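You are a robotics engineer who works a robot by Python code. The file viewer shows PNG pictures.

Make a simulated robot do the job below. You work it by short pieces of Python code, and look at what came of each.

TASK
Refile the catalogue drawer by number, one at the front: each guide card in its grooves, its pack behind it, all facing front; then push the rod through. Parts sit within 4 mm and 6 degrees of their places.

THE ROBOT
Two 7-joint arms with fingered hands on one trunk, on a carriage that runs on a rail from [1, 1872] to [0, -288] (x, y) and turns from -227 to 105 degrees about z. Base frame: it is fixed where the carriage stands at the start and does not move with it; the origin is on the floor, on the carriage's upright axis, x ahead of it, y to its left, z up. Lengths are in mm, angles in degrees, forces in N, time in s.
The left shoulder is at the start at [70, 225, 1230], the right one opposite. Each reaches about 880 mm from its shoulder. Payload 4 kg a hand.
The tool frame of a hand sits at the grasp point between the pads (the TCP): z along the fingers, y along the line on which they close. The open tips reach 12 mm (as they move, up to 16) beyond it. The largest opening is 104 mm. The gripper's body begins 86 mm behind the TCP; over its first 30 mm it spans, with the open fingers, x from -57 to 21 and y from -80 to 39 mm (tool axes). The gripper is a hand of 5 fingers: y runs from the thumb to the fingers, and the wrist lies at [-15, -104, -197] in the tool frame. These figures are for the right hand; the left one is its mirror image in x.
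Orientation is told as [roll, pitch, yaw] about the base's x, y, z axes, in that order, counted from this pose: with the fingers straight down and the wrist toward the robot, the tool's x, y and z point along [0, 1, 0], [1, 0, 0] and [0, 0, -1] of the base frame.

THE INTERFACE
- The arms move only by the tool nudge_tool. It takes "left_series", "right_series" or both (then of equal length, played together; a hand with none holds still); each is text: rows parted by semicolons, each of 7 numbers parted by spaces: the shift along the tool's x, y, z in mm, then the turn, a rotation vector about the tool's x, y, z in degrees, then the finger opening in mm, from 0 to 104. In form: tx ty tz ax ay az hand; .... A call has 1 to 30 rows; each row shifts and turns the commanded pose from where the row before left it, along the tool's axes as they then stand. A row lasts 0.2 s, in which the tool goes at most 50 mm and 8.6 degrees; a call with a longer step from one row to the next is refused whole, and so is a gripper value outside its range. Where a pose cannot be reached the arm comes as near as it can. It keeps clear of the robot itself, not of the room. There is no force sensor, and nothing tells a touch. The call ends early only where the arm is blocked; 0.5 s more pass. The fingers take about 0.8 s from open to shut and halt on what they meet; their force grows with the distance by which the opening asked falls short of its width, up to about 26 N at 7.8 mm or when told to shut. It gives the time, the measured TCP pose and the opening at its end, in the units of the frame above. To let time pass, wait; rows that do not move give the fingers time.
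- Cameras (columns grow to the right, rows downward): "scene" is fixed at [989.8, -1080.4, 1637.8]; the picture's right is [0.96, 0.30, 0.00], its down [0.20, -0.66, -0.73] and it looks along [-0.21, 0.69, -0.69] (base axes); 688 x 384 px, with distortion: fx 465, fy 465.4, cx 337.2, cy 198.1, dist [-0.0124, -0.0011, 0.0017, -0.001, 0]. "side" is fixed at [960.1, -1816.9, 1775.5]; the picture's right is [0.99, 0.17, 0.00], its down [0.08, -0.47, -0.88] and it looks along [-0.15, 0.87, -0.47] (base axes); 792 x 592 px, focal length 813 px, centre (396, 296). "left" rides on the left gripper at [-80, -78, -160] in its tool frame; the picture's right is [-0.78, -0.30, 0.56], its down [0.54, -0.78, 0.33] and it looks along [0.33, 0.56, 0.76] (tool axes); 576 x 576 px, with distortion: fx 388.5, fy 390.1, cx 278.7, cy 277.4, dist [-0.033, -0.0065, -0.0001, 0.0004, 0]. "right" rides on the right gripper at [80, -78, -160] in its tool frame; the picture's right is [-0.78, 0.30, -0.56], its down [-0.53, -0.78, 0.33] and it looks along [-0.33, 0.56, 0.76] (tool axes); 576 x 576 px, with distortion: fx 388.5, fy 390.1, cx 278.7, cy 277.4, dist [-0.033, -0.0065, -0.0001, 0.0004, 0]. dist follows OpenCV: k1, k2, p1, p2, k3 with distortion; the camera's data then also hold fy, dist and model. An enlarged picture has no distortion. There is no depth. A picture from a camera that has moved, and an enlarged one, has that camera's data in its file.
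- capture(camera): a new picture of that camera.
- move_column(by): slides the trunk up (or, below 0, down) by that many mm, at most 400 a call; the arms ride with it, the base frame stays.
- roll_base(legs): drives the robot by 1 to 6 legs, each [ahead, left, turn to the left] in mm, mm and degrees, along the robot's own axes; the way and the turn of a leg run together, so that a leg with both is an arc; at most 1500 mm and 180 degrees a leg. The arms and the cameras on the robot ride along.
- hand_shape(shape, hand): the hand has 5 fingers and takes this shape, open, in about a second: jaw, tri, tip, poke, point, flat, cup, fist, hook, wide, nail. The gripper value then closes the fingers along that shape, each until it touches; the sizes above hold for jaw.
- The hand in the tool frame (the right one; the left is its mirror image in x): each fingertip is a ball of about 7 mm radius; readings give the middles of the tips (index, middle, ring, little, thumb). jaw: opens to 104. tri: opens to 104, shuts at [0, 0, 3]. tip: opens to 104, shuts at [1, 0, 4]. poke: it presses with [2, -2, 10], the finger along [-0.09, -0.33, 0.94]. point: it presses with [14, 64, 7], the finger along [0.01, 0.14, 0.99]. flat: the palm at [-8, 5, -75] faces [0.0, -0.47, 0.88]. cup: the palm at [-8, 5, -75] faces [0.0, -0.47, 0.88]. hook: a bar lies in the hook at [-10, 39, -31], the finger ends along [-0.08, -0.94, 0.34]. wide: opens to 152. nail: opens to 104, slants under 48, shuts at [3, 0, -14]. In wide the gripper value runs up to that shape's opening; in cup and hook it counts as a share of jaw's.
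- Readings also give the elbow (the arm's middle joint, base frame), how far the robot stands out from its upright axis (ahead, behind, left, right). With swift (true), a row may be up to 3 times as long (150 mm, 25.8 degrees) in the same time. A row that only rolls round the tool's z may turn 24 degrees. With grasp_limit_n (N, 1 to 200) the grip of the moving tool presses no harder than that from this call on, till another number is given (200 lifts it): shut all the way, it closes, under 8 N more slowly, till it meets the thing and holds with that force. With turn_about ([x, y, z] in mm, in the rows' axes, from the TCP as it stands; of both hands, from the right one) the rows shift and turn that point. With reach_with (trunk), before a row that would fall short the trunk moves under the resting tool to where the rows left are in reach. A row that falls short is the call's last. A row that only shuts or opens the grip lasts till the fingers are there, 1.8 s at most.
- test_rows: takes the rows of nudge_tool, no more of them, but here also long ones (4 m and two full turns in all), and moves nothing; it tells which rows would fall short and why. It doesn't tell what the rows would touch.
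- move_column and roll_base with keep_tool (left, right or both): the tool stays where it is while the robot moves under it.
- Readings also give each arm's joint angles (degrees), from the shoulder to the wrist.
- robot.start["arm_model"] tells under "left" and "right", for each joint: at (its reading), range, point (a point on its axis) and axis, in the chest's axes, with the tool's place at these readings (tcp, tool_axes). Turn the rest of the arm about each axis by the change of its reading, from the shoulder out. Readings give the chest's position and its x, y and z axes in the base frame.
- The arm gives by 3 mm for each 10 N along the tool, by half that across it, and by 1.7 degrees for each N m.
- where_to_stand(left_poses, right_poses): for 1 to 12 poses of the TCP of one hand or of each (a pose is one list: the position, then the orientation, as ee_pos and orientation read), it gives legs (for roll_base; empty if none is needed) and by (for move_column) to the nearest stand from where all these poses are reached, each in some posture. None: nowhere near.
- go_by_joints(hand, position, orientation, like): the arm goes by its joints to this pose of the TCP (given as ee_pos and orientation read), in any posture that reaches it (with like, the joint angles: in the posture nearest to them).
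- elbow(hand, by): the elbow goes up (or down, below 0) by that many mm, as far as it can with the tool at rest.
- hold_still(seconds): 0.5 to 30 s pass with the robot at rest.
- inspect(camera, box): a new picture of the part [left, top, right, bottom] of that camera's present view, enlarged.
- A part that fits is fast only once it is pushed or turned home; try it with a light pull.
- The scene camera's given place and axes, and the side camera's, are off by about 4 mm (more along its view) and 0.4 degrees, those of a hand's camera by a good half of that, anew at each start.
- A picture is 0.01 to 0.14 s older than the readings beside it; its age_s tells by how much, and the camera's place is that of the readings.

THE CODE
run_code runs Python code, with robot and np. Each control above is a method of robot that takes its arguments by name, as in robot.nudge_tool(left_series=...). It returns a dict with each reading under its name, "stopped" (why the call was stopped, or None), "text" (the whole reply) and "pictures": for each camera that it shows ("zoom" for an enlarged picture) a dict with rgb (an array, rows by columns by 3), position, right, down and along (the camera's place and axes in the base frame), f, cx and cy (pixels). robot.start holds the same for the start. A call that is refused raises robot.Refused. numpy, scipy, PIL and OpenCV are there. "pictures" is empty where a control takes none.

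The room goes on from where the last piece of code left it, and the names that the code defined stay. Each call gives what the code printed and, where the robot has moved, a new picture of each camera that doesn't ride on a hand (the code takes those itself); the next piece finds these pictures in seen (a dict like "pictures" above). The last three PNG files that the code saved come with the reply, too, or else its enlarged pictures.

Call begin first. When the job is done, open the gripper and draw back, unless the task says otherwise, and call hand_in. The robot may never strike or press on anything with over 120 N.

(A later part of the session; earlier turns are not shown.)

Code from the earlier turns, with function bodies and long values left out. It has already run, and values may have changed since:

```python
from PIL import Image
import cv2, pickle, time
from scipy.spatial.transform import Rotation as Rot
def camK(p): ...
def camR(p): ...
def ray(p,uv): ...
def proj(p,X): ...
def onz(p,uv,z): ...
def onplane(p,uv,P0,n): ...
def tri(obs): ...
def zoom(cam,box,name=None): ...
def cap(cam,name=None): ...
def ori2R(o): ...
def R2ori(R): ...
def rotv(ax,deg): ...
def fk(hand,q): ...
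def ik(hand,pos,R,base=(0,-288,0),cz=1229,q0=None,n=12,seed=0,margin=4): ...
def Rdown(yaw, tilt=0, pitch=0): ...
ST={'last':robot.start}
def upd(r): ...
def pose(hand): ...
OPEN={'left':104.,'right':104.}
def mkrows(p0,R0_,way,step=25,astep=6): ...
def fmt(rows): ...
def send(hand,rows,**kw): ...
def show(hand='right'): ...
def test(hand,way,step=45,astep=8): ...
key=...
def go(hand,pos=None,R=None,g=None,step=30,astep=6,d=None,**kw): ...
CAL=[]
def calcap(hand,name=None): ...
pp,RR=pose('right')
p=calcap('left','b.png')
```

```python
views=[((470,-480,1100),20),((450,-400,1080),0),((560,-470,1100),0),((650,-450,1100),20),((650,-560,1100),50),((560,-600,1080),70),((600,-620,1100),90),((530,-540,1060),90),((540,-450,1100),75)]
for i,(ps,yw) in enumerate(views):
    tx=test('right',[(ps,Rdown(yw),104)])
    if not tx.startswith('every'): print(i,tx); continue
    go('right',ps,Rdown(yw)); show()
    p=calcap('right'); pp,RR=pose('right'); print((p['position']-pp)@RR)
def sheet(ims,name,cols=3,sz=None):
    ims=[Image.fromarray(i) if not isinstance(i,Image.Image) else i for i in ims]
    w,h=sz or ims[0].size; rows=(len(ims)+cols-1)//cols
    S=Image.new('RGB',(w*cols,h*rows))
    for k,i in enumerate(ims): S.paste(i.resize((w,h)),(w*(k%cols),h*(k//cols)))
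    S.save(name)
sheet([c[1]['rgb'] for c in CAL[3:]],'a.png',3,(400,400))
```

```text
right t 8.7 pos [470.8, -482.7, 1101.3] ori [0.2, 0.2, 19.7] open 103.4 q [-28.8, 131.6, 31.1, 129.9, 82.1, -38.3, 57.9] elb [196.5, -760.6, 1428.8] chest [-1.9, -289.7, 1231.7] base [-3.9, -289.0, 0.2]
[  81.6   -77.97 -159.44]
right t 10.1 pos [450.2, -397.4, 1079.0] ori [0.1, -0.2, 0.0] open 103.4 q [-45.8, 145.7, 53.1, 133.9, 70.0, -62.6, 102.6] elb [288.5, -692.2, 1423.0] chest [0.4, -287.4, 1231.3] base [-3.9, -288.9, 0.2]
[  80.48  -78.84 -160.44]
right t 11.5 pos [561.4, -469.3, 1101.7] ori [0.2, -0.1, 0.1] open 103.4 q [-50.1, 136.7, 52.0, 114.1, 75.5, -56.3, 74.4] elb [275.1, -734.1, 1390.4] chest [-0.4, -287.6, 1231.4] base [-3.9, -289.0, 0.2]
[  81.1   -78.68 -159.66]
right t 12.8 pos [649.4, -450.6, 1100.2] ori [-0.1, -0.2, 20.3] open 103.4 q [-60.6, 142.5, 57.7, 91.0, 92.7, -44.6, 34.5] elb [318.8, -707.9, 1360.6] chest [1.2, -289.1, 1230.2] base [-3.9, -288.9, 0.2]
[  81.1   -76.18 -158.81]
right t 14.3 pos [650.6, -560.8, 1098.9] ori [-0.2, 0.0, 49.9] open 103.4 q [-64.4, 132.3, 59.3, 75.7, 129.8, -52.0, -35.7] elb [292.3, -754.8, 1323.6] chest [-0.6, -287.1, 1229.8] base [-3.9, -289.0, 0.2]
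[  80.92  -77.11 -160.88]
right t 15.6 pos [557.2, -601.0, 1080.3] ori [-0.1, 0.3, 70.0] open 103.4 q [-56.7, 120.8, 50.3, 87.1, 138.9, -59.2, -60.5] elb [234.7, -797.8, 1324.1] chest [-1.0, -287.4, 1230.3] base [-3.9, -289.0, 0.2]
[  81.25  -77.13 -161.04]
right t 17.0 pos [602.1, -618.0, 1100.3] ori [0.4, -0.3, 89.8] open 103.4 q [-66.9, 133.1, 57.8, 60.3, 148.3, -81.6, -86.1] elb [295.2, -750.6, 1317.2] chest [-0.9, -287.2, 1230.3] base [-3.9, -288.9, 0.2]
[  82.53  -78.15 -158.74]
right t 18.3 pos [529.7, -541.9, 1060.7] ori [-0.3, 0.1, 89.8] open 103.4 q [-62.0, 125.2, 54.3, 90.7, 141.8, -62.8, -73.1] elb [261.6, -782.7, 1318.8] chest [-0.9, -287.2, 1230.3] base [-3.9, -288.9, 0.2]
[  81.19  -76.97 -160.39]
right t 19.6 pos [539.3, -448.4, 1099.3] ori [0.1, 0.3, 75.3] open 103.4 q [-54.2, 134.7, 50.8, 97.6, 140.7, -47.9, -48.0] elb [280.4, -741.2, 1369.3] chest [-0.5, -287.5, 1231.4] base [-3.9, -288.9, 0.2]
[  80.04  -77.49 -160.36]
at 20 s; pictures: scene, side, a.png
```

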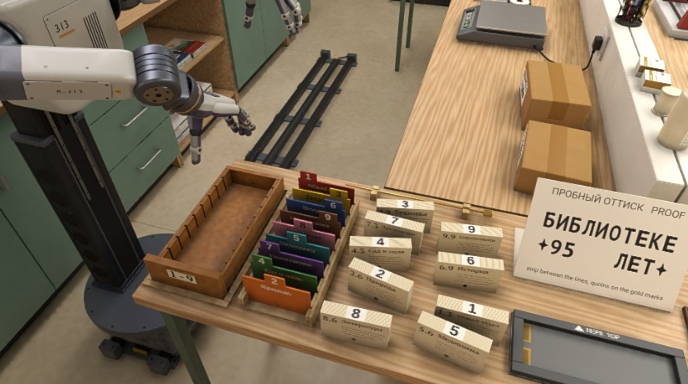

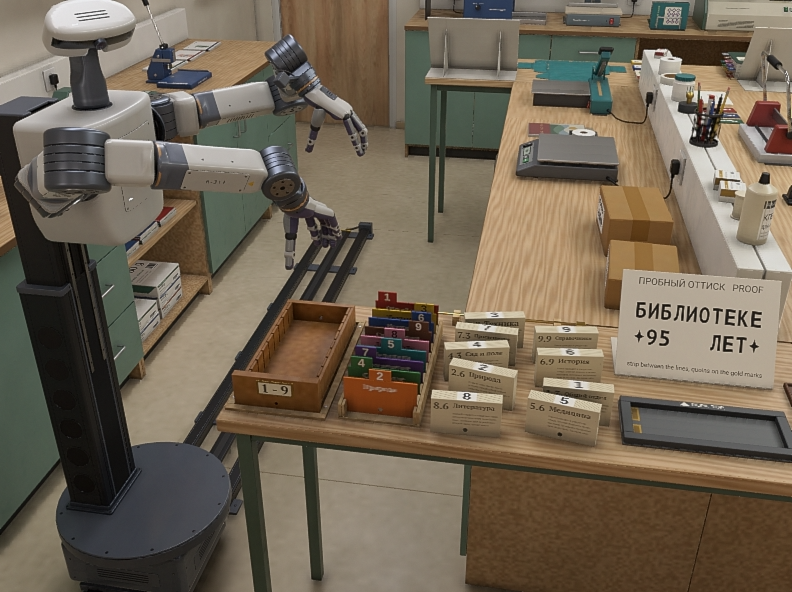

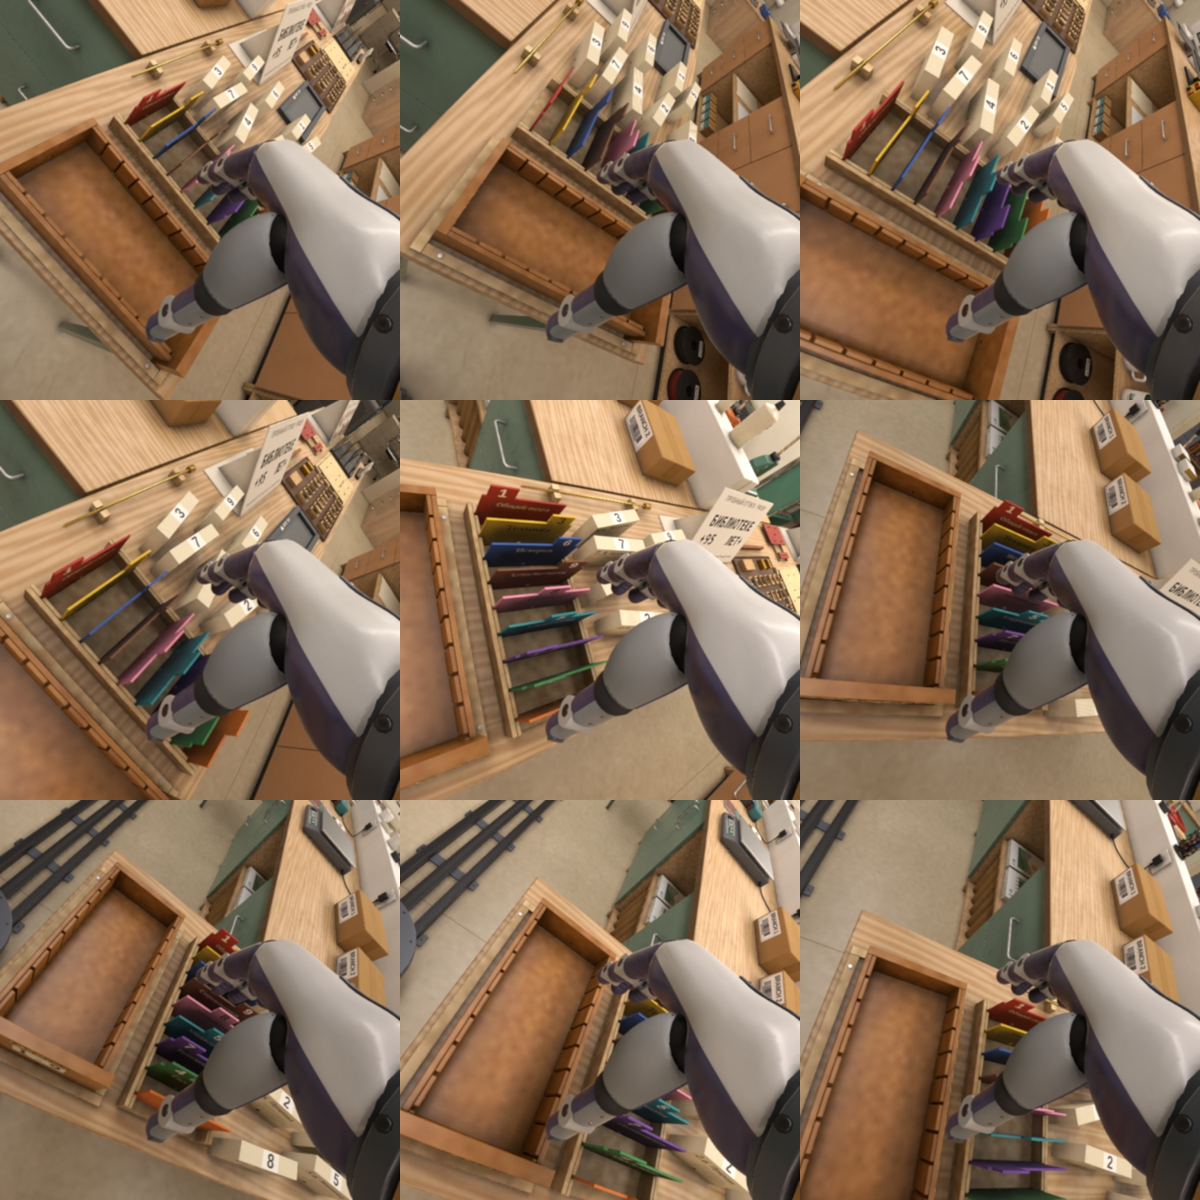

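```python
p=cap('right')
print(proj(p,[(600,-320,905),(600,-400,905),(465,-320,905),(465,-400,905)]))
za=zoom('right',[170,260,270,360],'a.png'); zb=zoom('right',[50,210,170,330],'b.png'); zc=zoom('right',[0,190,380,576],'c.png')
```

```text
[[233.93 283.21]
 [222.64 354.59]
 [108.2  238.39]
 [ 81.4  317.81]]
at 20 s; pictures: a.png, b.png, c.png
```

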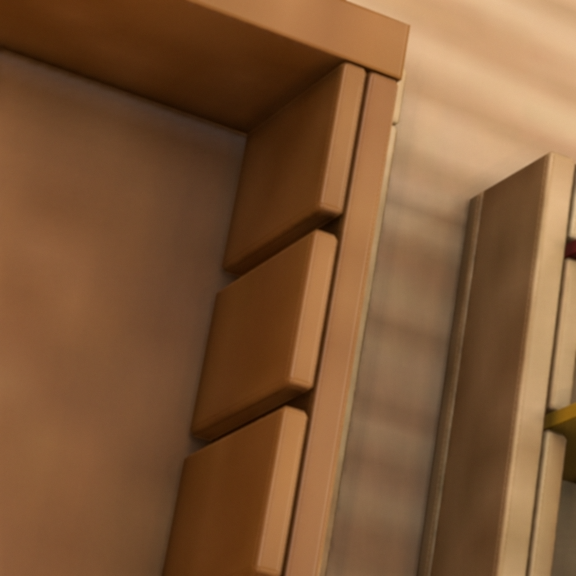

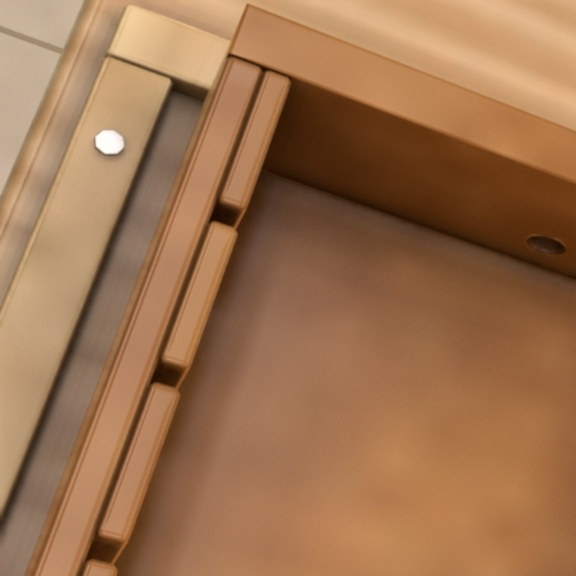

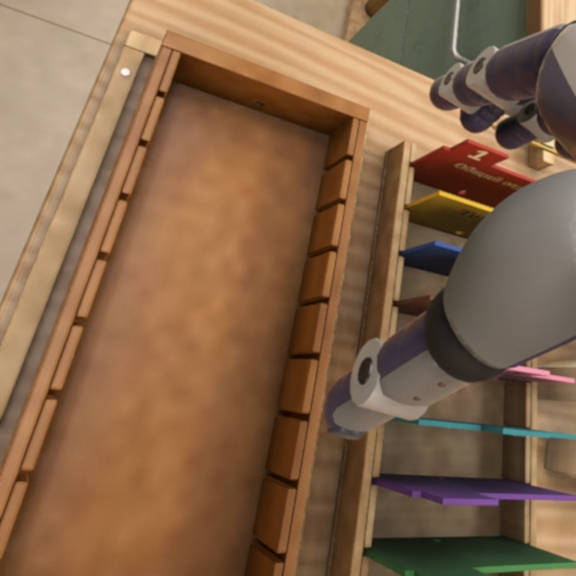

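```python
sift=cv2.SIFT_create(contrastThreshold=0.012,nfeatures=3000)
def handmask(hand):
    m=np.full((576,576),255,np.uint8)
    poly=np.array([(275,245),(330,205),(380,190),(430,192),(576,290),(576,576),(490,576),(410,440),(330,470),(230,505),(198,490),(205,455),(275,385),(310,330),(330,300),(280,275)])
    if hand=='left': poly=poly.copy(); poly[:,0]=558-poly[:,0]; poly[:,0]=np.clip(poly[:,0],0,576)
    cv2.fillPoly(m,[poly.astype(np.int32)],0); return m
def feats(p,mask=None,up=2):
    g=cv2.cvtColor(p['rgb'],cv2.COLOR_RGB2GRAY)
    k,d=sift.detectAndCompute(g,mask)
    d=np.sqrt(d/ (d.sum(1,keepdims=True)+1e-9))
    uv=np.array([a.pt for a in k])
    n=cv2.undistortPoints(uv[:,None,:],camK(p),np.array(p.get('dist',np.zeros(5)),float))[:,0]
    return dict(uv=uv,n=n,d=d.astype(np.float32))
F=[feats(c[1],handmask(c[0])) for c in CAL]
print([len(f['uv']) for f in F])
def match(pa,fa,pb,fb,tol=0.015):
    Ra,Rb=camR(pa),camR(pb); oa,ob=np.array(pa['position']),np.array(pb['position'])
    va=np.c_[fa['n'],np.ones(len(fa['n']))]@Ra; vb=np.c_[fb['n'],np.ones(len(fb['n']))]@Rb
    va/=np.linalg.norm(va,axis=1,keepdims=True); vb/=np.linalg.norm(vb,axis=1,keepdims=True)
    b=ob-oa; nn=np.cross(va,b); nn/=np.linalg.norm(nn,axis=1,keepdims=True)
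    E=np.abs(nn@vb.T); D=np.sqrt(np.maximum(0,2-2*fa['d']@fb['d'].T)); D[E>tol*3]=9
    o=np.argsort(D,1)[:,:2]; i=np.arange(len(D)); d1=D[i,o[:,0]];d2=D[i,o[:,1]]
    ok=(d1<0.75*d2)&(d1<0.42)&(E[i,o[:,0]]<tol)&(np.argmin(D,0)[o[:,0]]==i)
    return np.c_[i[ok],o[ok,0]]
M={}
for a in range(len(CAL)):
    for b in range(a+1,len(CAL)):
        M[a,b]=match(CAL[a][1],F[a],CAL[b][1],F[b])
print(np.array([[len(M.get((a,b),[])) for b in range(len(CAL))] for a in range(len(CAL))]))
```

```text
[1642, 1785, 1283, 1673, 1427, 1627, 1888, 1765, 1250, 1415, 1259, 1128]
[[  0  78  37  80  16  80 137 111  29  19   8  61]
 [  0   0   6 183  45  55 117 213  90  22  47  74]
 [  0   0   0  37  56  55  63  25  22  13   6  24]
 [  0   0   0   0 142 255 318  36  16  11  16  64]
 [  0   0   0   0   0 250  94  14   9   7  12  18]
 [  0   0   0   0   0   0 338  28  22  18  18  20]
 [  0   0   0   0   0   0   0 104  27  11  11  31]
 [  0   0   0   0   0   0   0   0 172  64  43  74]
 [  0   0   0   0   0   0   0   0   0 205 314 224]
 [  0   0   0   0   0   0   0   0   0   0 243 128]
 [  0   0   0   0   0   0   0   0   0   0   0 182]
 [  0   0   0   0   0   0   0   0   0   0   0   0]]
at 20 s; pictures: none, as the robot has not moved
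```

```python
from scipy.sparse import lil_matrix
def tracks(M,n):
    par={}
    def f(x):
        while par.setdefault(x,x)!=x: par[x]=par[par[x]]; x=par[x]
        return x
    for (a,b),m in M.items():
        for i,j in m: par[f((a,i))]=f((b,j))
    T={}
    for x in list(par): T.setdefault(f(x),[]).append(x)
    return [t for t in T.values() if len(set(a for a,_ in t))==len(t) and len(t)>=2]
def run_ba(CAL,F,M,minlen=3):
    T=[t for t in tracks(M,len(CAL)) if len(t)>=minlen]
    X0=[];TT=[]
    for t in T:
        X,e=tri([(CAL[a][1],F[a]['uv'][i]) for a,i in t])
        dist=min(np.linalg.norm(X-CAL[a][1]['position']) for a,i in t)
        if max(e)<0.02*dist and 150<dist<1600 and all((X-CAL[a][1]['position'])@CAL[a][1]['along']>50 for a,i in t): X0.append(X);TT.append(t)
    ci=np.array([a for t in TT for a,i in t]);pi=np.array([k for k,t in enumerate(TT) for _ in t]);ob=np.array([F[a]['n'][i] for t in TT for a,i in t])
    n=len(CAL);Rc=np.array([camR(c[1]) for c in CAL]);Pc=np.array([c[1]['position'] for c in CAL]); hi=np.array([{'right':0,'left':1,'scene':2,'side':3}[c[0]] for c in CAL])
    def unpack(x):
        dm=x[:24].reshape(4,6);dp=x[24:24+6*n].reshape(n,6);X=x[24+6*n:].reshape(-1,3)
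        d=dm[hi]+dp
        R=np.einsum('nij,njk->nik',Rot.from_rotvec(np.radians(d[:,3:])).inv().as_matrix(),Rc)
        P=Pc+np.einsum('nji,nj->ni',Rc,d[:,:3]);return dm,dp,X,R,P
    sp=np.array([[.8,.8,.8,.13,.13,.13] if h<2 else [.01]*3+[.001]*3 for h in hi])
    def res(x,w):
        dm,dp,X,R,P=unpack(x);Xc=np.einsum('nij,nj->ni',R[ci],X[pi]-P[ci])
        r=(Xc[:,:2]/Xc[:,2:]-ob)*388/0.3*w[:,None]
        return np.r_[r.ravel(),(dm/np.array([[2.5]*3+[.25]*3]*2+[[5]*3+[.4]*3]*2)).ravel(),(dp/sp).ravel()]
    x=np.r_[np.zeros(24+6*n),np.array(X0).ravel()]
    m=len(ci);S=lil_matrix((2*m+24+6*n,len(x)),dtype=int)
    for k in range(2):
        for j in range(6): S[2*np.arange(m)+k,hi[ci]*6+j]=1;S[2*np.arange(m)+k,24+ci*6+j]=1
        for j in range(3): S[2*np.arange(m)+k,24+6*n+pi*3+j]=1
    for j in range(24+6*n): S[2*m+j,j]=1
    from scipy.optimize._numdiff import approx_derivative,group_columns
    from scipy.sparse.linalg import spsolve
    import scipy.sparse as sps
    S=S.tocsr();grp=group_columns(S)
    w=np.ones(m)
    for it in range(25):
        e=np.linalg.norm(res(x,np.ones(m))[:2*m].reshape(-1,2),axis=1)
        c=max(1.5,20*0.6**it); w=1/np.sqrt(1+(e/c)**2)
        if it>10: w=w*(e<6)+1e-3
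        J=approx_derivative(lambda x:res(x,w),x,sparsity=(S,grp),method='2-point',abs_step=1e-4);r=res(x,w)
        x=x-spsolve((J.T@J+1e-6*sps.eye(len(x))).tocsc(),J.T@r)
    dm,dp,X,R,P=unpack(x)
    print('pts',len(X),'obs',m,'median px',np.median(e)*.3,'inl',(e<6).mean());print(dm);print(dp)
    out=[]
    for k,c in enumerate(CAL):
        p=dict(c[1]);p['position']=P[k];p['right'],p['down'],p['along']=R[k];out.append(p)
    return out,dm,dp,X,TT
t0=time.time();CP,DM,DP,XX,TT=run_ba(CAL,F,M);print(time.time()-t0)
```

```text
pts 677 obs 2476 median px 0.19436632769196877 inl 0.9184168012924071
[[-1.33  2.5  -1.48 -0.01 -0.1  -0.22]
 [-0.16  0.41 -0.57 -0.16 -0.07  0.19]
 [ 0.    0.    0.    0.    0.    0.  ]
 [ 0.    0.    0.    0.    0.    0.  ]]
[[ 0.07  0.01 -0.16  0.06  0.05  0.02]
 [-0.83  0.99  0.72 -0.11 -0.1  -0.09]
 [-0.09  0.03  0.1  -0.11 -0.07  0.03]
 [-0.43 -0.82 -0.26  0.03  0.04 -0.04]
 [-0.17 -0.65  0.07  0.02 -0.02  0.01]
 [ 0.12  0.3   0.98 -0.03 -0.    0.05]
 [ 0.18  0.29 -0.37 -0.04 -0.02 -0.01]
 [-0.28  0.01 -0.56  0.12 -0.01 -0.08]
 [ 0.02  0.4  -0.12  0.05  0.14  0.01]
 [ 1.71 -0.39 -0.43  0.02  0.03  0.1 ]
 [-0.17 -0.24  0.72 -0.05 -0.05  0.03]
 [-0.29  0.37 -0.89 -0.02 -0.03 -0.05]]
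2.9781177043914795
at 20 s; pictures: none, as the robot has not moved
```

```python
from PIL import ImageDraw
def withpose(p,q):
    p=dict(p)
    for k in('position','right','down','along'): p[k]=np.array(q[k])
    return p
def rect(p,O,U,V,w,h,s):
    # image of the plane O+u*U+v*V, s px/mm, v downward in picture
    uu,vv=np.meshgrid((np.arange(int(w*s))+.5)/s,(np.arange(int(h*s))+.5)/s)
    X=np.array(O,float)+uu[...,None]*np.array(U,float)+vv[...,None]*np.array(V,float)
    Xc=(X-p['position'])@camR(p).T; n=Xc[...,:2]/Xc[...,2:]
    d=p.get('dist',None)
    if d is not None:
        r2=(n**2).sum(-1,keepdims=True); x,y=n[...,:1],n[...,1:]
        n=n*(1+d[0]*r2+d[1]*r2**2)+np.concatenate([2*d[2]*x*y+d[3]*(r2+2*x*x),d[2]*(r2+2*y*y)+2*d[3]*x*y],-1)
    mx=(n[...,0]*p['f']+p['cx']).astype(np.float32);my=(n[...,1]*p.get('fy',p['f'])+p['cy']).astype(np.float32)
    return cv2.remap(p['rgb'],mx,my,cv2.INTER_CUBIC)
def grid(im,x0,y0,s,dx=1,dy=-1,step=10,lab=20,col=(0,255,255)):
    im=Image.fromarray(im) if not isinstance(im,Image.Image) else im
    d=ImageDraw.Draw(im,'RGBA');W,H=im.size
    xs=sorted([x0,x0+dx*W/s]);ys=sorted([y0,y0+dy*H/s])
    for x in np.arange(np.ceil(xs[0]/step)*step,xs[1],step):
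        u=(x-x0)*dx*s; d.line([(u,0),(u,H)],fill=col+(70 if x%lab==0 else 35,))
        if x%lab==0: d.text((u+2,1),'%d'%x,fill=(255,255,0,255),stroke_width=1,stroke_fill=(0,0,0,255))
    for y in np.arange(np.ceil(ys[0]/step)*step,ys[1],step):
        v=(y-y0)*dy*s; d.line([(0,v),(W,v)],fill=col+(70 if y%lab==0 else 35,))
        if y%lab==0: d.text((1,v+1),'%d'%y,fill=(255,255,0,255),stroke_width=1,stroke_fill=(0,0,0,255))
    return im
def top(p,x0,x1,y0,y1,z,s,step=10,lab=20):
    return grid(rect(p,(x0,y1,z),(1,0,0),(0,-1,0),x1-x0,y1-y0,s),x0,y1,s,1,-1,step,lab)
sel=(XX[:,0]>420)&(XX[:,0]<1200)&(XX[:,1]>-700)&(XX[:,1]<-220)
print(np.histogram(XX[sel,2],bins=np.arange(840,980,4)))
sheet([top(CP[k],420,660,-680,-280,905,2) for k in (1,8,10)],'a.png',3)
```

```text
(array([ 0,  1,  0, 12, 43, 37, 33, 11,  7,  7, 13,  3, 10, 19,  4,  4, 17, 43,  3,  4,  4,  2, 12, 33,  4,  4,  1,  2,  2,  1,  0,  0,  1,  0]), array([840, 844, 848, 852, 856, 860, 864, 868, 872, 876, 880, 884, 888, 892, 896, 900, 904, 908, 912, 916, 920, 924, 928, 932, 936, 940, 944, 948, 952, 956,
       960, 964, 968, 972, 976]))
at 20 s; pictures: a.png
```

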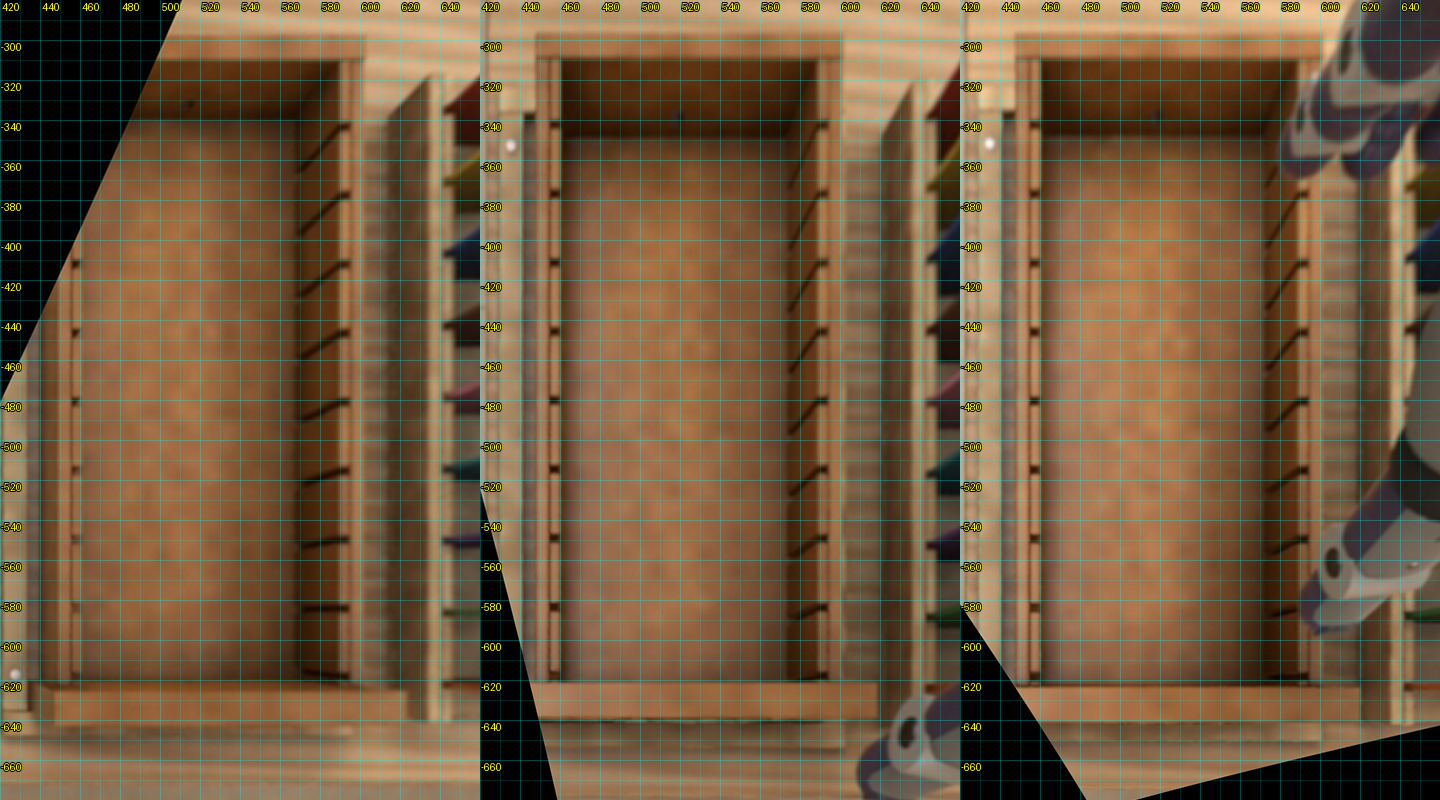

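```python
def zpts(cam,P,pts,pad=6,name=None):
    uv=proj(P,pts); H,W=P['rgb'].shape[:2]
    l,t=uv.min(0)-pad; r,b=uv.max(0)+pad
    z=zoom(cam,[max(0,l),max(0,t),min(W,r),min(H,b)],name); return withpose(z,P)
def ztop(cam,P,x0,x1,y0,y1,z,s,step=5,lab=10):
    zp=zpts(cam,P,[(x,y,z) for x in(x0,x1) for y in (y0,y1)]); return top(zp,x0,x1,y0,y1,z,s,step,lab)
Pn=CP[11]
sheet([ztop('right',Pn,x0,x0+40,y0,y0+90,906,8) for y0 in (-385,-490) for x0 in (440,575)],'a.png',4)
```

```text
at 20 s; pictures: a.png
```

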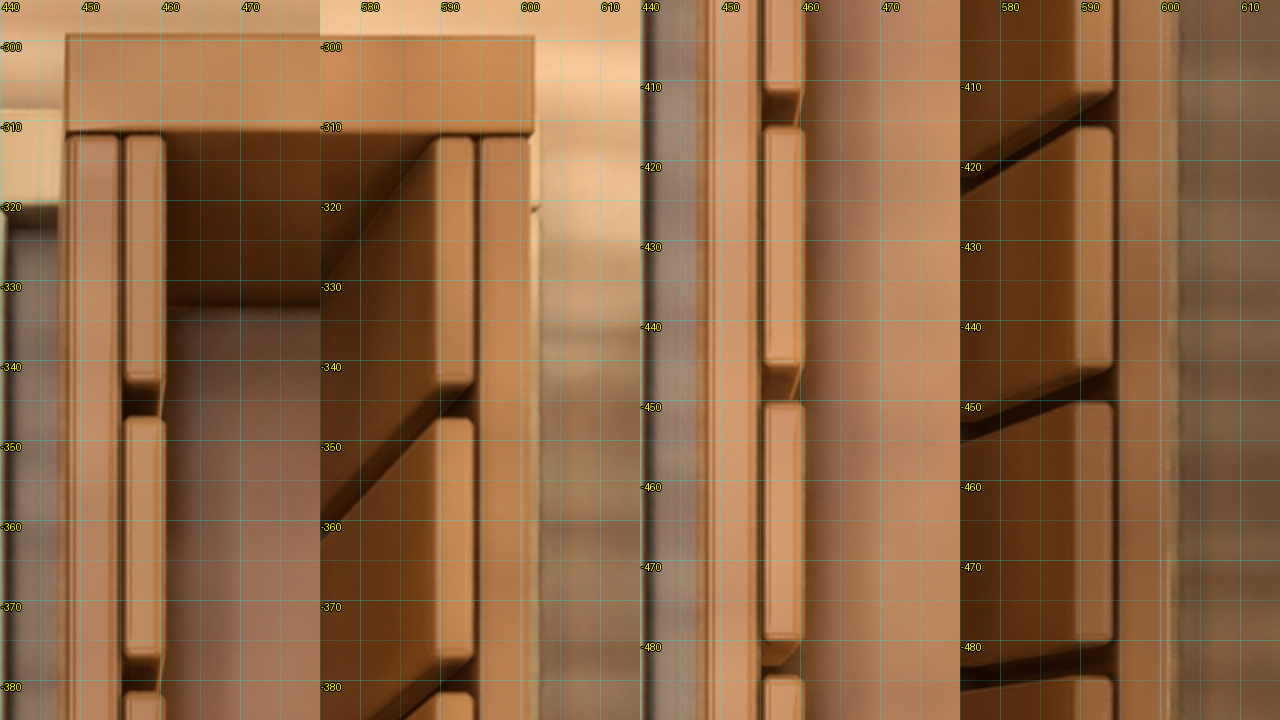

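```python
ZD11=[ withpose(zoom('right',b),Pn) for b in ([50,200,180,330],[170,250,300,380],[0,320,130,450],[140,380,270,510])]
go('right',(560,-500,1120),Rdown(0));show()
r=upd(robot.hand_shape(shape='wide',hand='right'));print(r['right_opening'],r['right_fingertips'])
for g in [152,140,130,125,118]:
    r=send('right',[[0,0,0,0,0,0,g]]);print(g,r['right_opening'],r['right_fingertips'],r['right_ee_pos'],r['right_orientation'])
cap('right','a.png')
zoom('scene',[60,40,300,200],'b.png');zoom('side',[150,150,400,340],'c.png');
```

```text
right t 22.7 pos [560.3, -500.4, 1120.7] ori [0.4, -0.1, -0.1] open 103.4 q [-37.4, 138.7, 37.8, 113.5, 84.2, -46.9, 69.4] elb [243.0, -727.7, 1433.8] chest [0.7, -287.9, 1230.8] base [-3.9, -289.0, 0.2]
150.4 [[6.0, 81.3, -15.0], [-10.6, 81.1, -11.8], [-28.1, 79.2, -12.9], [-44.7, 72.8, -32.4], [-0.4, -83.4, -15.2]]
152 151.8 [[5.8, 82.8, -15.2], [-11.6, 83.7, -12.6], [-27.9, 82.5, -16.9], [-46.4, 77.2, -36.9], [-0.4, -83.4, -15.2]] [560.3, -500.2, 1120.6] [0.5, 0.0, 0.1]
140 140.1 [[5.9, 75.2, -7.8], [-10.7, 77.2, -8.2], [-28.7, 77.9, -12.4], [-44.2, 72.7, -33.6], [-0.2, -77.5, -9.0]] [560.3, -500.2, 1120.6] [0.5, 0.0, 0.1]
130 129.1 [[6.0, 71.0, -4.8], [-11.2, 72.8, -4.2], [-26.6, 73.6, -8.1], [-42.6, 68.2, -27.4], [-0.8, -71.4, -6.0]] [560.3, -500.2, 1120.6] [0.5, 0.0, 0.1]
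125 125.3 [[5.2, 68.9, -3.3], [-11.7, 68.9, -2.7], [-27.1, 69.6, -5.7], [-42.9, 66.5, -26.2], [-0.3, -70.1, -4.4]] [560.2, -500.2, 1120.6] [0.5, 0.0, 0.1]
118 117.5 [[6.1, 64.6, -0.7], [-11.1, 65.7, -0.1], [-26.5, 65.8, -4.3], [-43.2, 64.0, -24.8], [0.4, -64.6, -1.1]] [560.3, -500.2, 1120.6] [0.5, 0.0, 0.1]
at 29 s; pictures: scene, side, a.png, b.png, c.png
```

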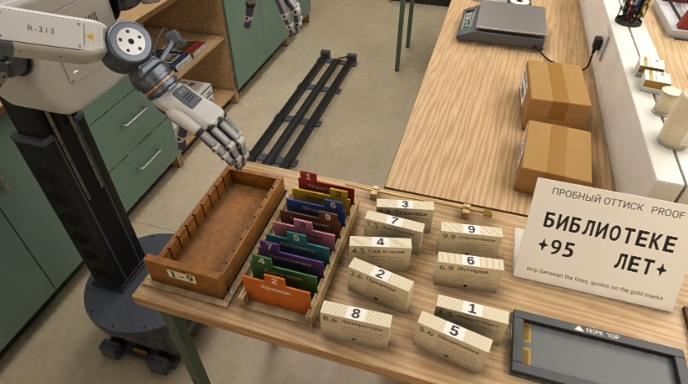

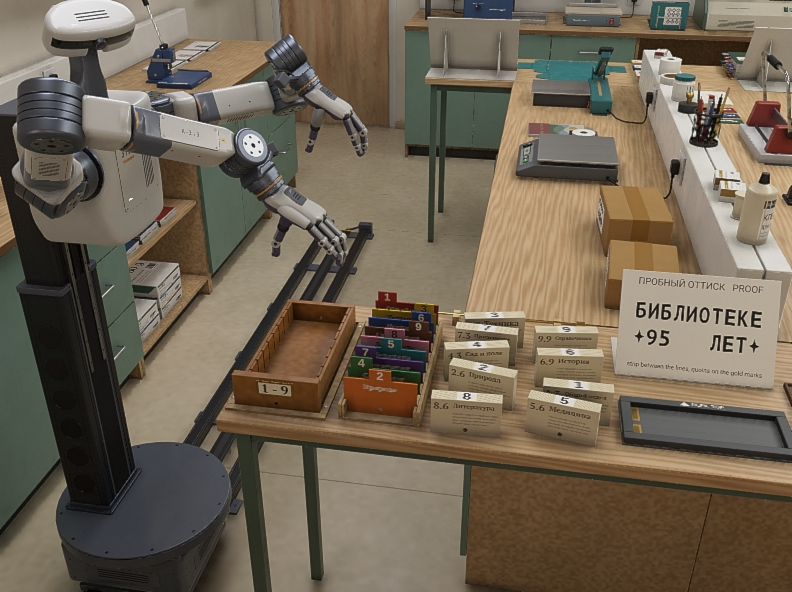

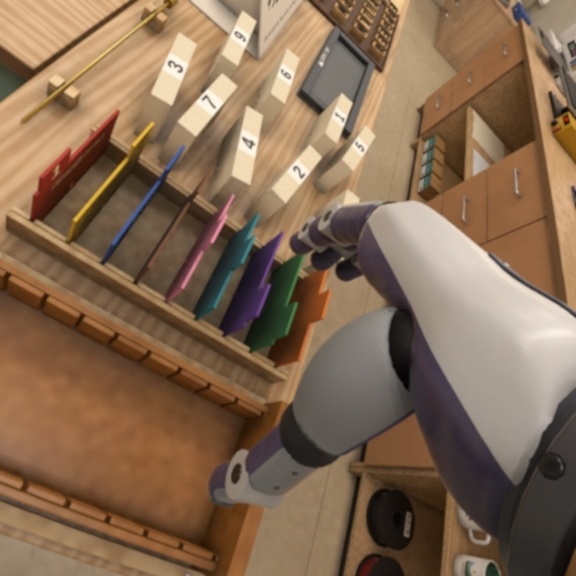

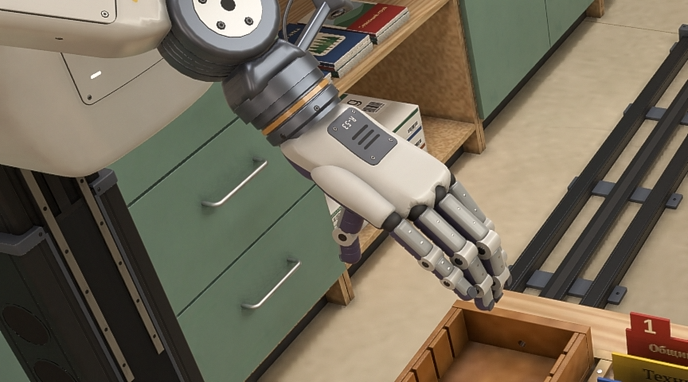

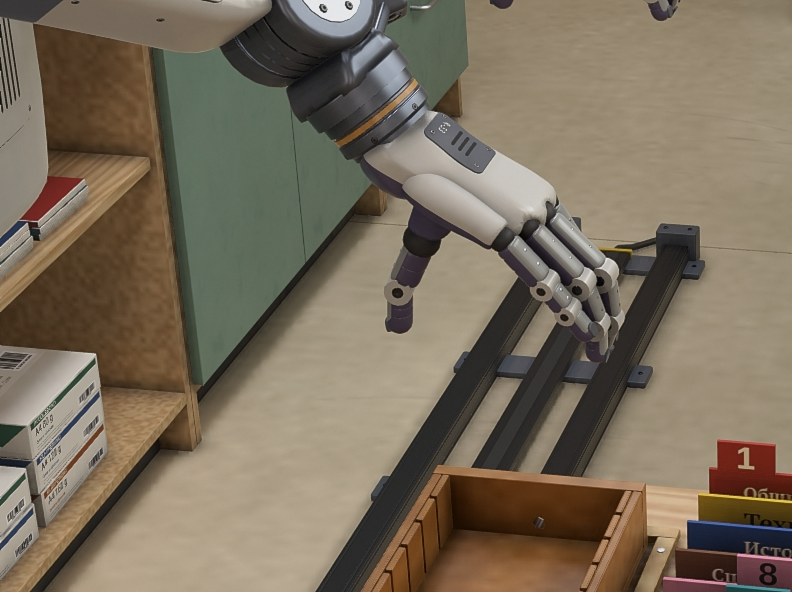

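```python
def chain(hand,poses,base,cz,q0):
    out=[];q=np.array(q0,float)
    for pos,R in poses:
        o=ik(hand,pos,R,base,cz,q0=q,n=1)[0]; q=o[1]; out.append(o)
    return out
ps=[((524,-600,930),Rdown(0)),((524,-330,930),Rdown(0)),((524,-330,1060),Rdown(0)),((700,-450,1060),Rdown(0)),((905,-342,1040),Rdown(0)),((905,-342,925),Rdown(0)),((884,-635,925),Rdown(0)),((884,-635,1040),Rdown(0))]
for h in (30,45,60):
  for cz in (1229,1330):
    print(h,cz)
    for o in chain('right',ps,(0,-288,h),cz,[-20,120,0,120,84,-47,69]): print('  ',o)
```

```text
30 1229
   (np.float64(0.0), array([ 33., 121., -79., 130.,  23., -28.,  97.]), array([ 252., -750., 1365.]))
   (np.float64(0.0), array([ 28.,  64., -44., 136.,  28., -96.,  85.]), array([ 400., -663., 1094.]))
   (np.float64(0.0), array([  52.,   65.,  -41.,  139.,   51., -110.,   83.]), array([ 438., -645., 1146.]))
   (np.float64(0.0), array([ 32.,  74., -17., 107.,  52., -85.,  49.]), array([ 396., -694., 1154.]))
   (np.float64(0.0), array([ 75.,  36., -42.,  40.,  36., -70.,  25.]), array([ 508., -471., 1172.]))
   (np.float64(0.0), array([ 65.,  32., -34.,  34.,  30., -59.,  24.]), array([ 496., -456., 1120.]))
   (np.float64(0.0), array([ 54.,  48.,   6.,  30.,  30., -59., -15.]), array([ 469., -571., 1113.]))
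   (np.float64(0.0), array([ 64.,  52.,  -1.,  37.,  30., -72., -11.]), array([ 477., -582., 1155.]))
30 1330
   (np.float64(0.0), array([ -8., 109., -59., 121., -14., -35., 140.]), array([ 357., -718., 1424.]))
   (np.float64(0.0), array([ 15.,  58., -45., 126.,  13., -85.,  86.]), array([ 368., -661., 1149.]))
   (np.float64(0.0), array([  25.,   61.,  -34.,  138.,   30., -102.,   80.]), array([ 397., -655., 1178.]))
   (np.float64(0.0), array([ 13.,  64.,  -6., 106.,  40., -79.,  47.]), array([ 372., -684., 1186.]))
   (np.float64(0.0), array([ 64.,  30., -26.,  36.,  24., -62.,  22.]), array([ 495., -451., 1217.]))
   (np.float64(4.6), array([ 67.,  22., -26.,   7.,  24., -38.,  16.]), array([ 493., -401., 1223.]))
   (np.float64(8.3), array([ 59.,  44.,  23.,   7.,  17., -39., -28.]), array([ 480., -550., 1223.]))
   (np.float64(0.0), array([ 55.,  46.,  16.,  32.,  20., -62., -18.]), array([ 473., -560., 1213.]))
45 1229
   (np.float64(0.0), array([  33.,  136., -102.,  129.,  -21.,  -20.,  142.]), array([ 296., -667., 1419.]))
   (np.float64(19.5), array([ 49.,  94., -75., 140.,  36., -78., 104.]), array([ 449., -639., 1237.]))
   (np.float64(30.5), array([ 87.,  97., -77., 140.,  67., -96.,  85.]), array([ 435., -652., 1235.]))
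   (np.float64(0.0), array([ 75., 110., -75., 114.,  65., -66.,  56.]), array([ 372., -695., 1260.]))
   (np.float64(0.0), array([ 71.,  68., -58.,  59.,  55., -68.,  36.]), array([ 526., -516., 1193.]))
   (np.float64(0.0), array([ 52.,  63., -46.,  56.,  50., -58.,  38.]), array([ 518., -508., 1138.]))
   (np.float64(0.0), array([ 16.,  84., -28.,  40.,  98., -41.,  -4.]), array([ 468., -615., 1189.]))
   (np.float64(0.0), array([ 33.,  92., -35.,  45.,  92., -53.,  -0.]), array([ 460., -628., 1236.]))
45 1330
   (np.float64(0.0), array([  26.,  115., -108.,  120.,  -35.,  -35.,  159.]), array([ 388., -665., 1442.]))
   (np.float64(0.0), array([  9.,  84., -55., 134.,  13., -75., 115.]), array([ 460., -622., 1283.]))
   (np.float64(26.8), array([ 62.,  96., -80., 140.,  45., -80.,  98.]), array([ 442., -645., 1339.]))
   (np.float64(0.0), array([ 55., 108., -78., 113.,  53., -48.,  72.]), array([ 393., -679., 1383.]))
   (np.float64(0.0), array([ 60.,  66., -59.,  56.,  55., -56.,  41.]), array([ 522., -513., 1262.]))
   (np.float64(0.0), array([ 48.,  56., -49.,  43.,  49., -45.,  38.]), array([ 514., -477., 1203.]))
   (np.float64(0.0), array([ 31.,  68., -33.,  19.,  97., -37., -22.]), array([ 489., -558., 1221.]))
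   (np.float64(0.0), array([ 13.,  85., -25.,  42.,  97., -42.,  -3.]), array([ 466., -618., 1298.]))
60 1229
   (np.float64(12.4), array([  37.,  143., -125.,  125.,  -47.,  -23.,  168.]), array([ 335., -593., 1431.]))
   (np.float64(39.4), array([-19., 135., -55., 140.,   4., -37., 168.]), array([ 489., -392., 1444.]))
   (np.float64(48.8), array([ 84., 128., -75., 140.,  75., -85.,  72.]), array([ 376., -647., 1254.]))
   (np.float64(0.0), array([ 75., 135., -82., 115.,  71., -57.,  50.]), array([ 340., -656., 1292.]))
   (np.float64(0.0), array([ 52.,  95., -56.,  68.,  72., -58.,  40.]), array([ 522., -515., 1248.]))
   (np.float64(0.0), array([ 26.,  91., -49.,  64.,  73., -41.,  48.]), array([ 532., -497., 1228.]))
   (np.float64(0.0), array([  75.,  102., -122.,   36.,  150.,  -33.,  -27.]), array([ 494., -555., 1233.]))
   (np.float64(0.0), array([ 68., 110., -87.,  42., 116., -47., -12.]), array([ 468., -581., 1267.]))
60 1330
   (np.float64(0.0), array([  59.,  136., -141.,  115.,  -47.,  -25.,  159.]), array([ 338., -645., 1436.]))
   (np.float64(0.0), array([  45.,  102., -108.,  137.,    4.,  -67.,  136.]), array([ 500., -545., 1365.]))
   (np.float64(46.5), array([ 100.,  129., -111.,  140.,   49.,  -78.,   75.]), array([ 369., -648., 1287.]))
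   (np.float64(0.0), array([  87.,  132., -102.,  114.,   55.,  -51.,   57.]), array([ 352., -658., 1337.]))
   (np.float64(0.0), array([ 53.,  92., -73.,  65.,  72., -43.,  47.]), array([ 530., -502., 1330.]))
   (np.float64(0.0), array([ 32.,  81., -63.,  53.,  71., -31.,  50.]), array([ 541., -467., 1275.]))
   (np.float64(33.9), array([  80.,   98., -143.,   45.,  160.,  -14.,  -26.]), array([ 504., -542., 1321.]))
   (np.float64(0.0), array([  69.,  103., -115.,   38.,  147.,  -33.,  -26.]), array([ 491., -558., 1343.]))
at 29 s; pictures: none, as the robot has not moved
```

```python
LOG=[]
def upd(r):
    if 'right_ee_pos' in r:
        ST['last']=r; LOG.append({k:v for k,v in r.items() if k not in('pictures','text')})
    return r
send('right',[[0,0,0,0,0,0,150]])
r=upd(robot.roll_base(legs=[[0,0,30]]));show();show('left')
def fkw(hand,r=None):
    r=r or ST['last']; p,R,_=fk(hand,r[hand+'_joint angles']); A=np.array(r['chest axes']).T
    return np.array(r['chest position'])+A@p, A@R
def dpose(a,b): return np.r_[a[0]-b[0],np.degrees(Rot.from_matrix(a[1]@b[1].T).as_rotvec())]
print(dpose(fkw('right'),pose('right')))
views=[((700,-420,1090),Rdown(0)),((840,-420,1080),Rdown(0,0,15)),((830,-560,1080),Rdown(0,0,15)),((830,-640,1080),Rdown(30,0,10)),((800,-560,1080),Rdown(-30,20,0)),((720,-620,1080),Rdown(45,-20,0)),((620,-560,1080),Rdown(20,25,-15))]
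for i,(ps,R) in enumerate(views):
    tx=test('right',[(ps,R,150)])
    if not tx.startswith('every'): print(i,tx); continue
    go('right',ps,R); show(); print(dpose(fkw('right'),pose('right')))
    p=calcap('right')
sheet([c[1]['rgb'] for c in CAL[12:]],'a.png',3,(480,480))
```

```text
right t 31.7 pos [591.4, -190.3, 1119.3] ori [0.6, 0.0, 30.3] open 151.5 q [-37.4, 138.8, 37.7, 113.5, 84.3, -46.8, 69.1] elb [432.2, -546.8, 1428.5] chest [-0.1, -289.3, 1231.0] base [-0.4, -290.7, 30.1]
left t 31.7 pos [367.1, 117.8, 1198.9] ori [-0.1, 0.0, 30.3] open 103.7 q [90.9, 44.0, -59.8, 115.4, 68.3, -103.3, 62.0] elb [56.5, 263.6, 1243.9] chest [-0.1, -289.3, 1231.0] base [-0.4, -290.7, 30.1]
[-0.09 -0.59  0.73 -0.15 -0.09  0.01]
right t 34.0 pos [699.5, -418.8, 1090.5] ori [0.0, 0.1, 0.0] open 151.5 q [-26.3, 111.4, 22.8, 106.8, 73.0, -61.0, 66.2] elb [395.8, -683.1, 1337.3] chest [-0.5, -288.1, 1230.2] base [-0.3, -290.6, 30.1]
[-0.14 -0.62  1.33 -0.06 -0.09  0.16]
right t 36.2 pos [840.5, -421.1, 1080.7] ori [-0.2, 14.7, -0.3] open 151.5 q [-62.9, 134.3, 40.3, 47.4, 114.4, -62.1, 24.4] elb [489.5, -535.3, 1328.0] chest [-0.9, -287.9, 1230.2] base [-0.3, -290.6, 30.1]
[ 0.08  0.54  0.8  -0.08 -0.02  0.13]
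right t 38.3 pos [831.0, -559.3, 1080.6] ori [0.1, 15.0, 0.4] open 151.5 q [-58.7, 121.2, 39.8, 45.8, 113.5, -63.6, 9.7] elb [464.0, -607.6, 1313.4] chest [-1.4, -288.4, 1229.8] base [-0.3, -290.6, 30.1]
[-1.71  0.05 -0.38  0.06 -0.12  0.08]
right t 40.0 pos [829.0, -639.5, 1080.8] ori [0.2, 10.0, 29.7] open 151.5 q [-67.7, 118.4, 46.5, 25.6, 133.9, -69.2, -42.8] elb [465.0, -616.5, 1287.7] chest [-0.2, -287.9, 1233.7] base [-0.4, -290.6, 30.1]
[-0.08 -0.83  0.28  0.05  0.02 -0.08]
right t 42.7 pos [801.0, -560.9, 1078.7] ori [20.0, -0.4, -30.1] open 151.5 q [-19.9, 101.9, 12.3, 85.4, 73.0, -50.3, 77.2] elb [379.4, -712.6, 1294.5] chest [0.8, -287.8, 1230.4] base [-0.4, -290.6, 30.1]
[ 0.58  0.67  1.12  0.16 -0.05  0.03]
right t 46.0 pos [719.7, -619.8, 1081.0] ori [-19.7, 0.4, 45.7] open 151.5 q [-13.2, 70.7, 41.4, 92.6, 71.8, -75.9, -33.3] elb [329.8, -731.3, 1131.9] chest [0.6, -287.7, 1235.2] base [-0.3, -290.6, 30.1]
[ 0.53  0.3   0.31 -0.11 -0.07 -0.06]
right t 48.4 pos [620.8, -559.5, 1081.2] ori [25.7, -13.7, 13.1] open 151.5 q [-13.5, 45.6, 60.3, 110.5, 77.3, -83.7, 6.7] elb [265.4, -686.5, 1009.3] chest [-0.1, -288.3, 1230.7] base [-0.4, -290.6, 30.1]
[-0.21 -0.18 -0.44  0.   -0.06  0.02]
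at 48 s; pictures: scene, side, a.png
```

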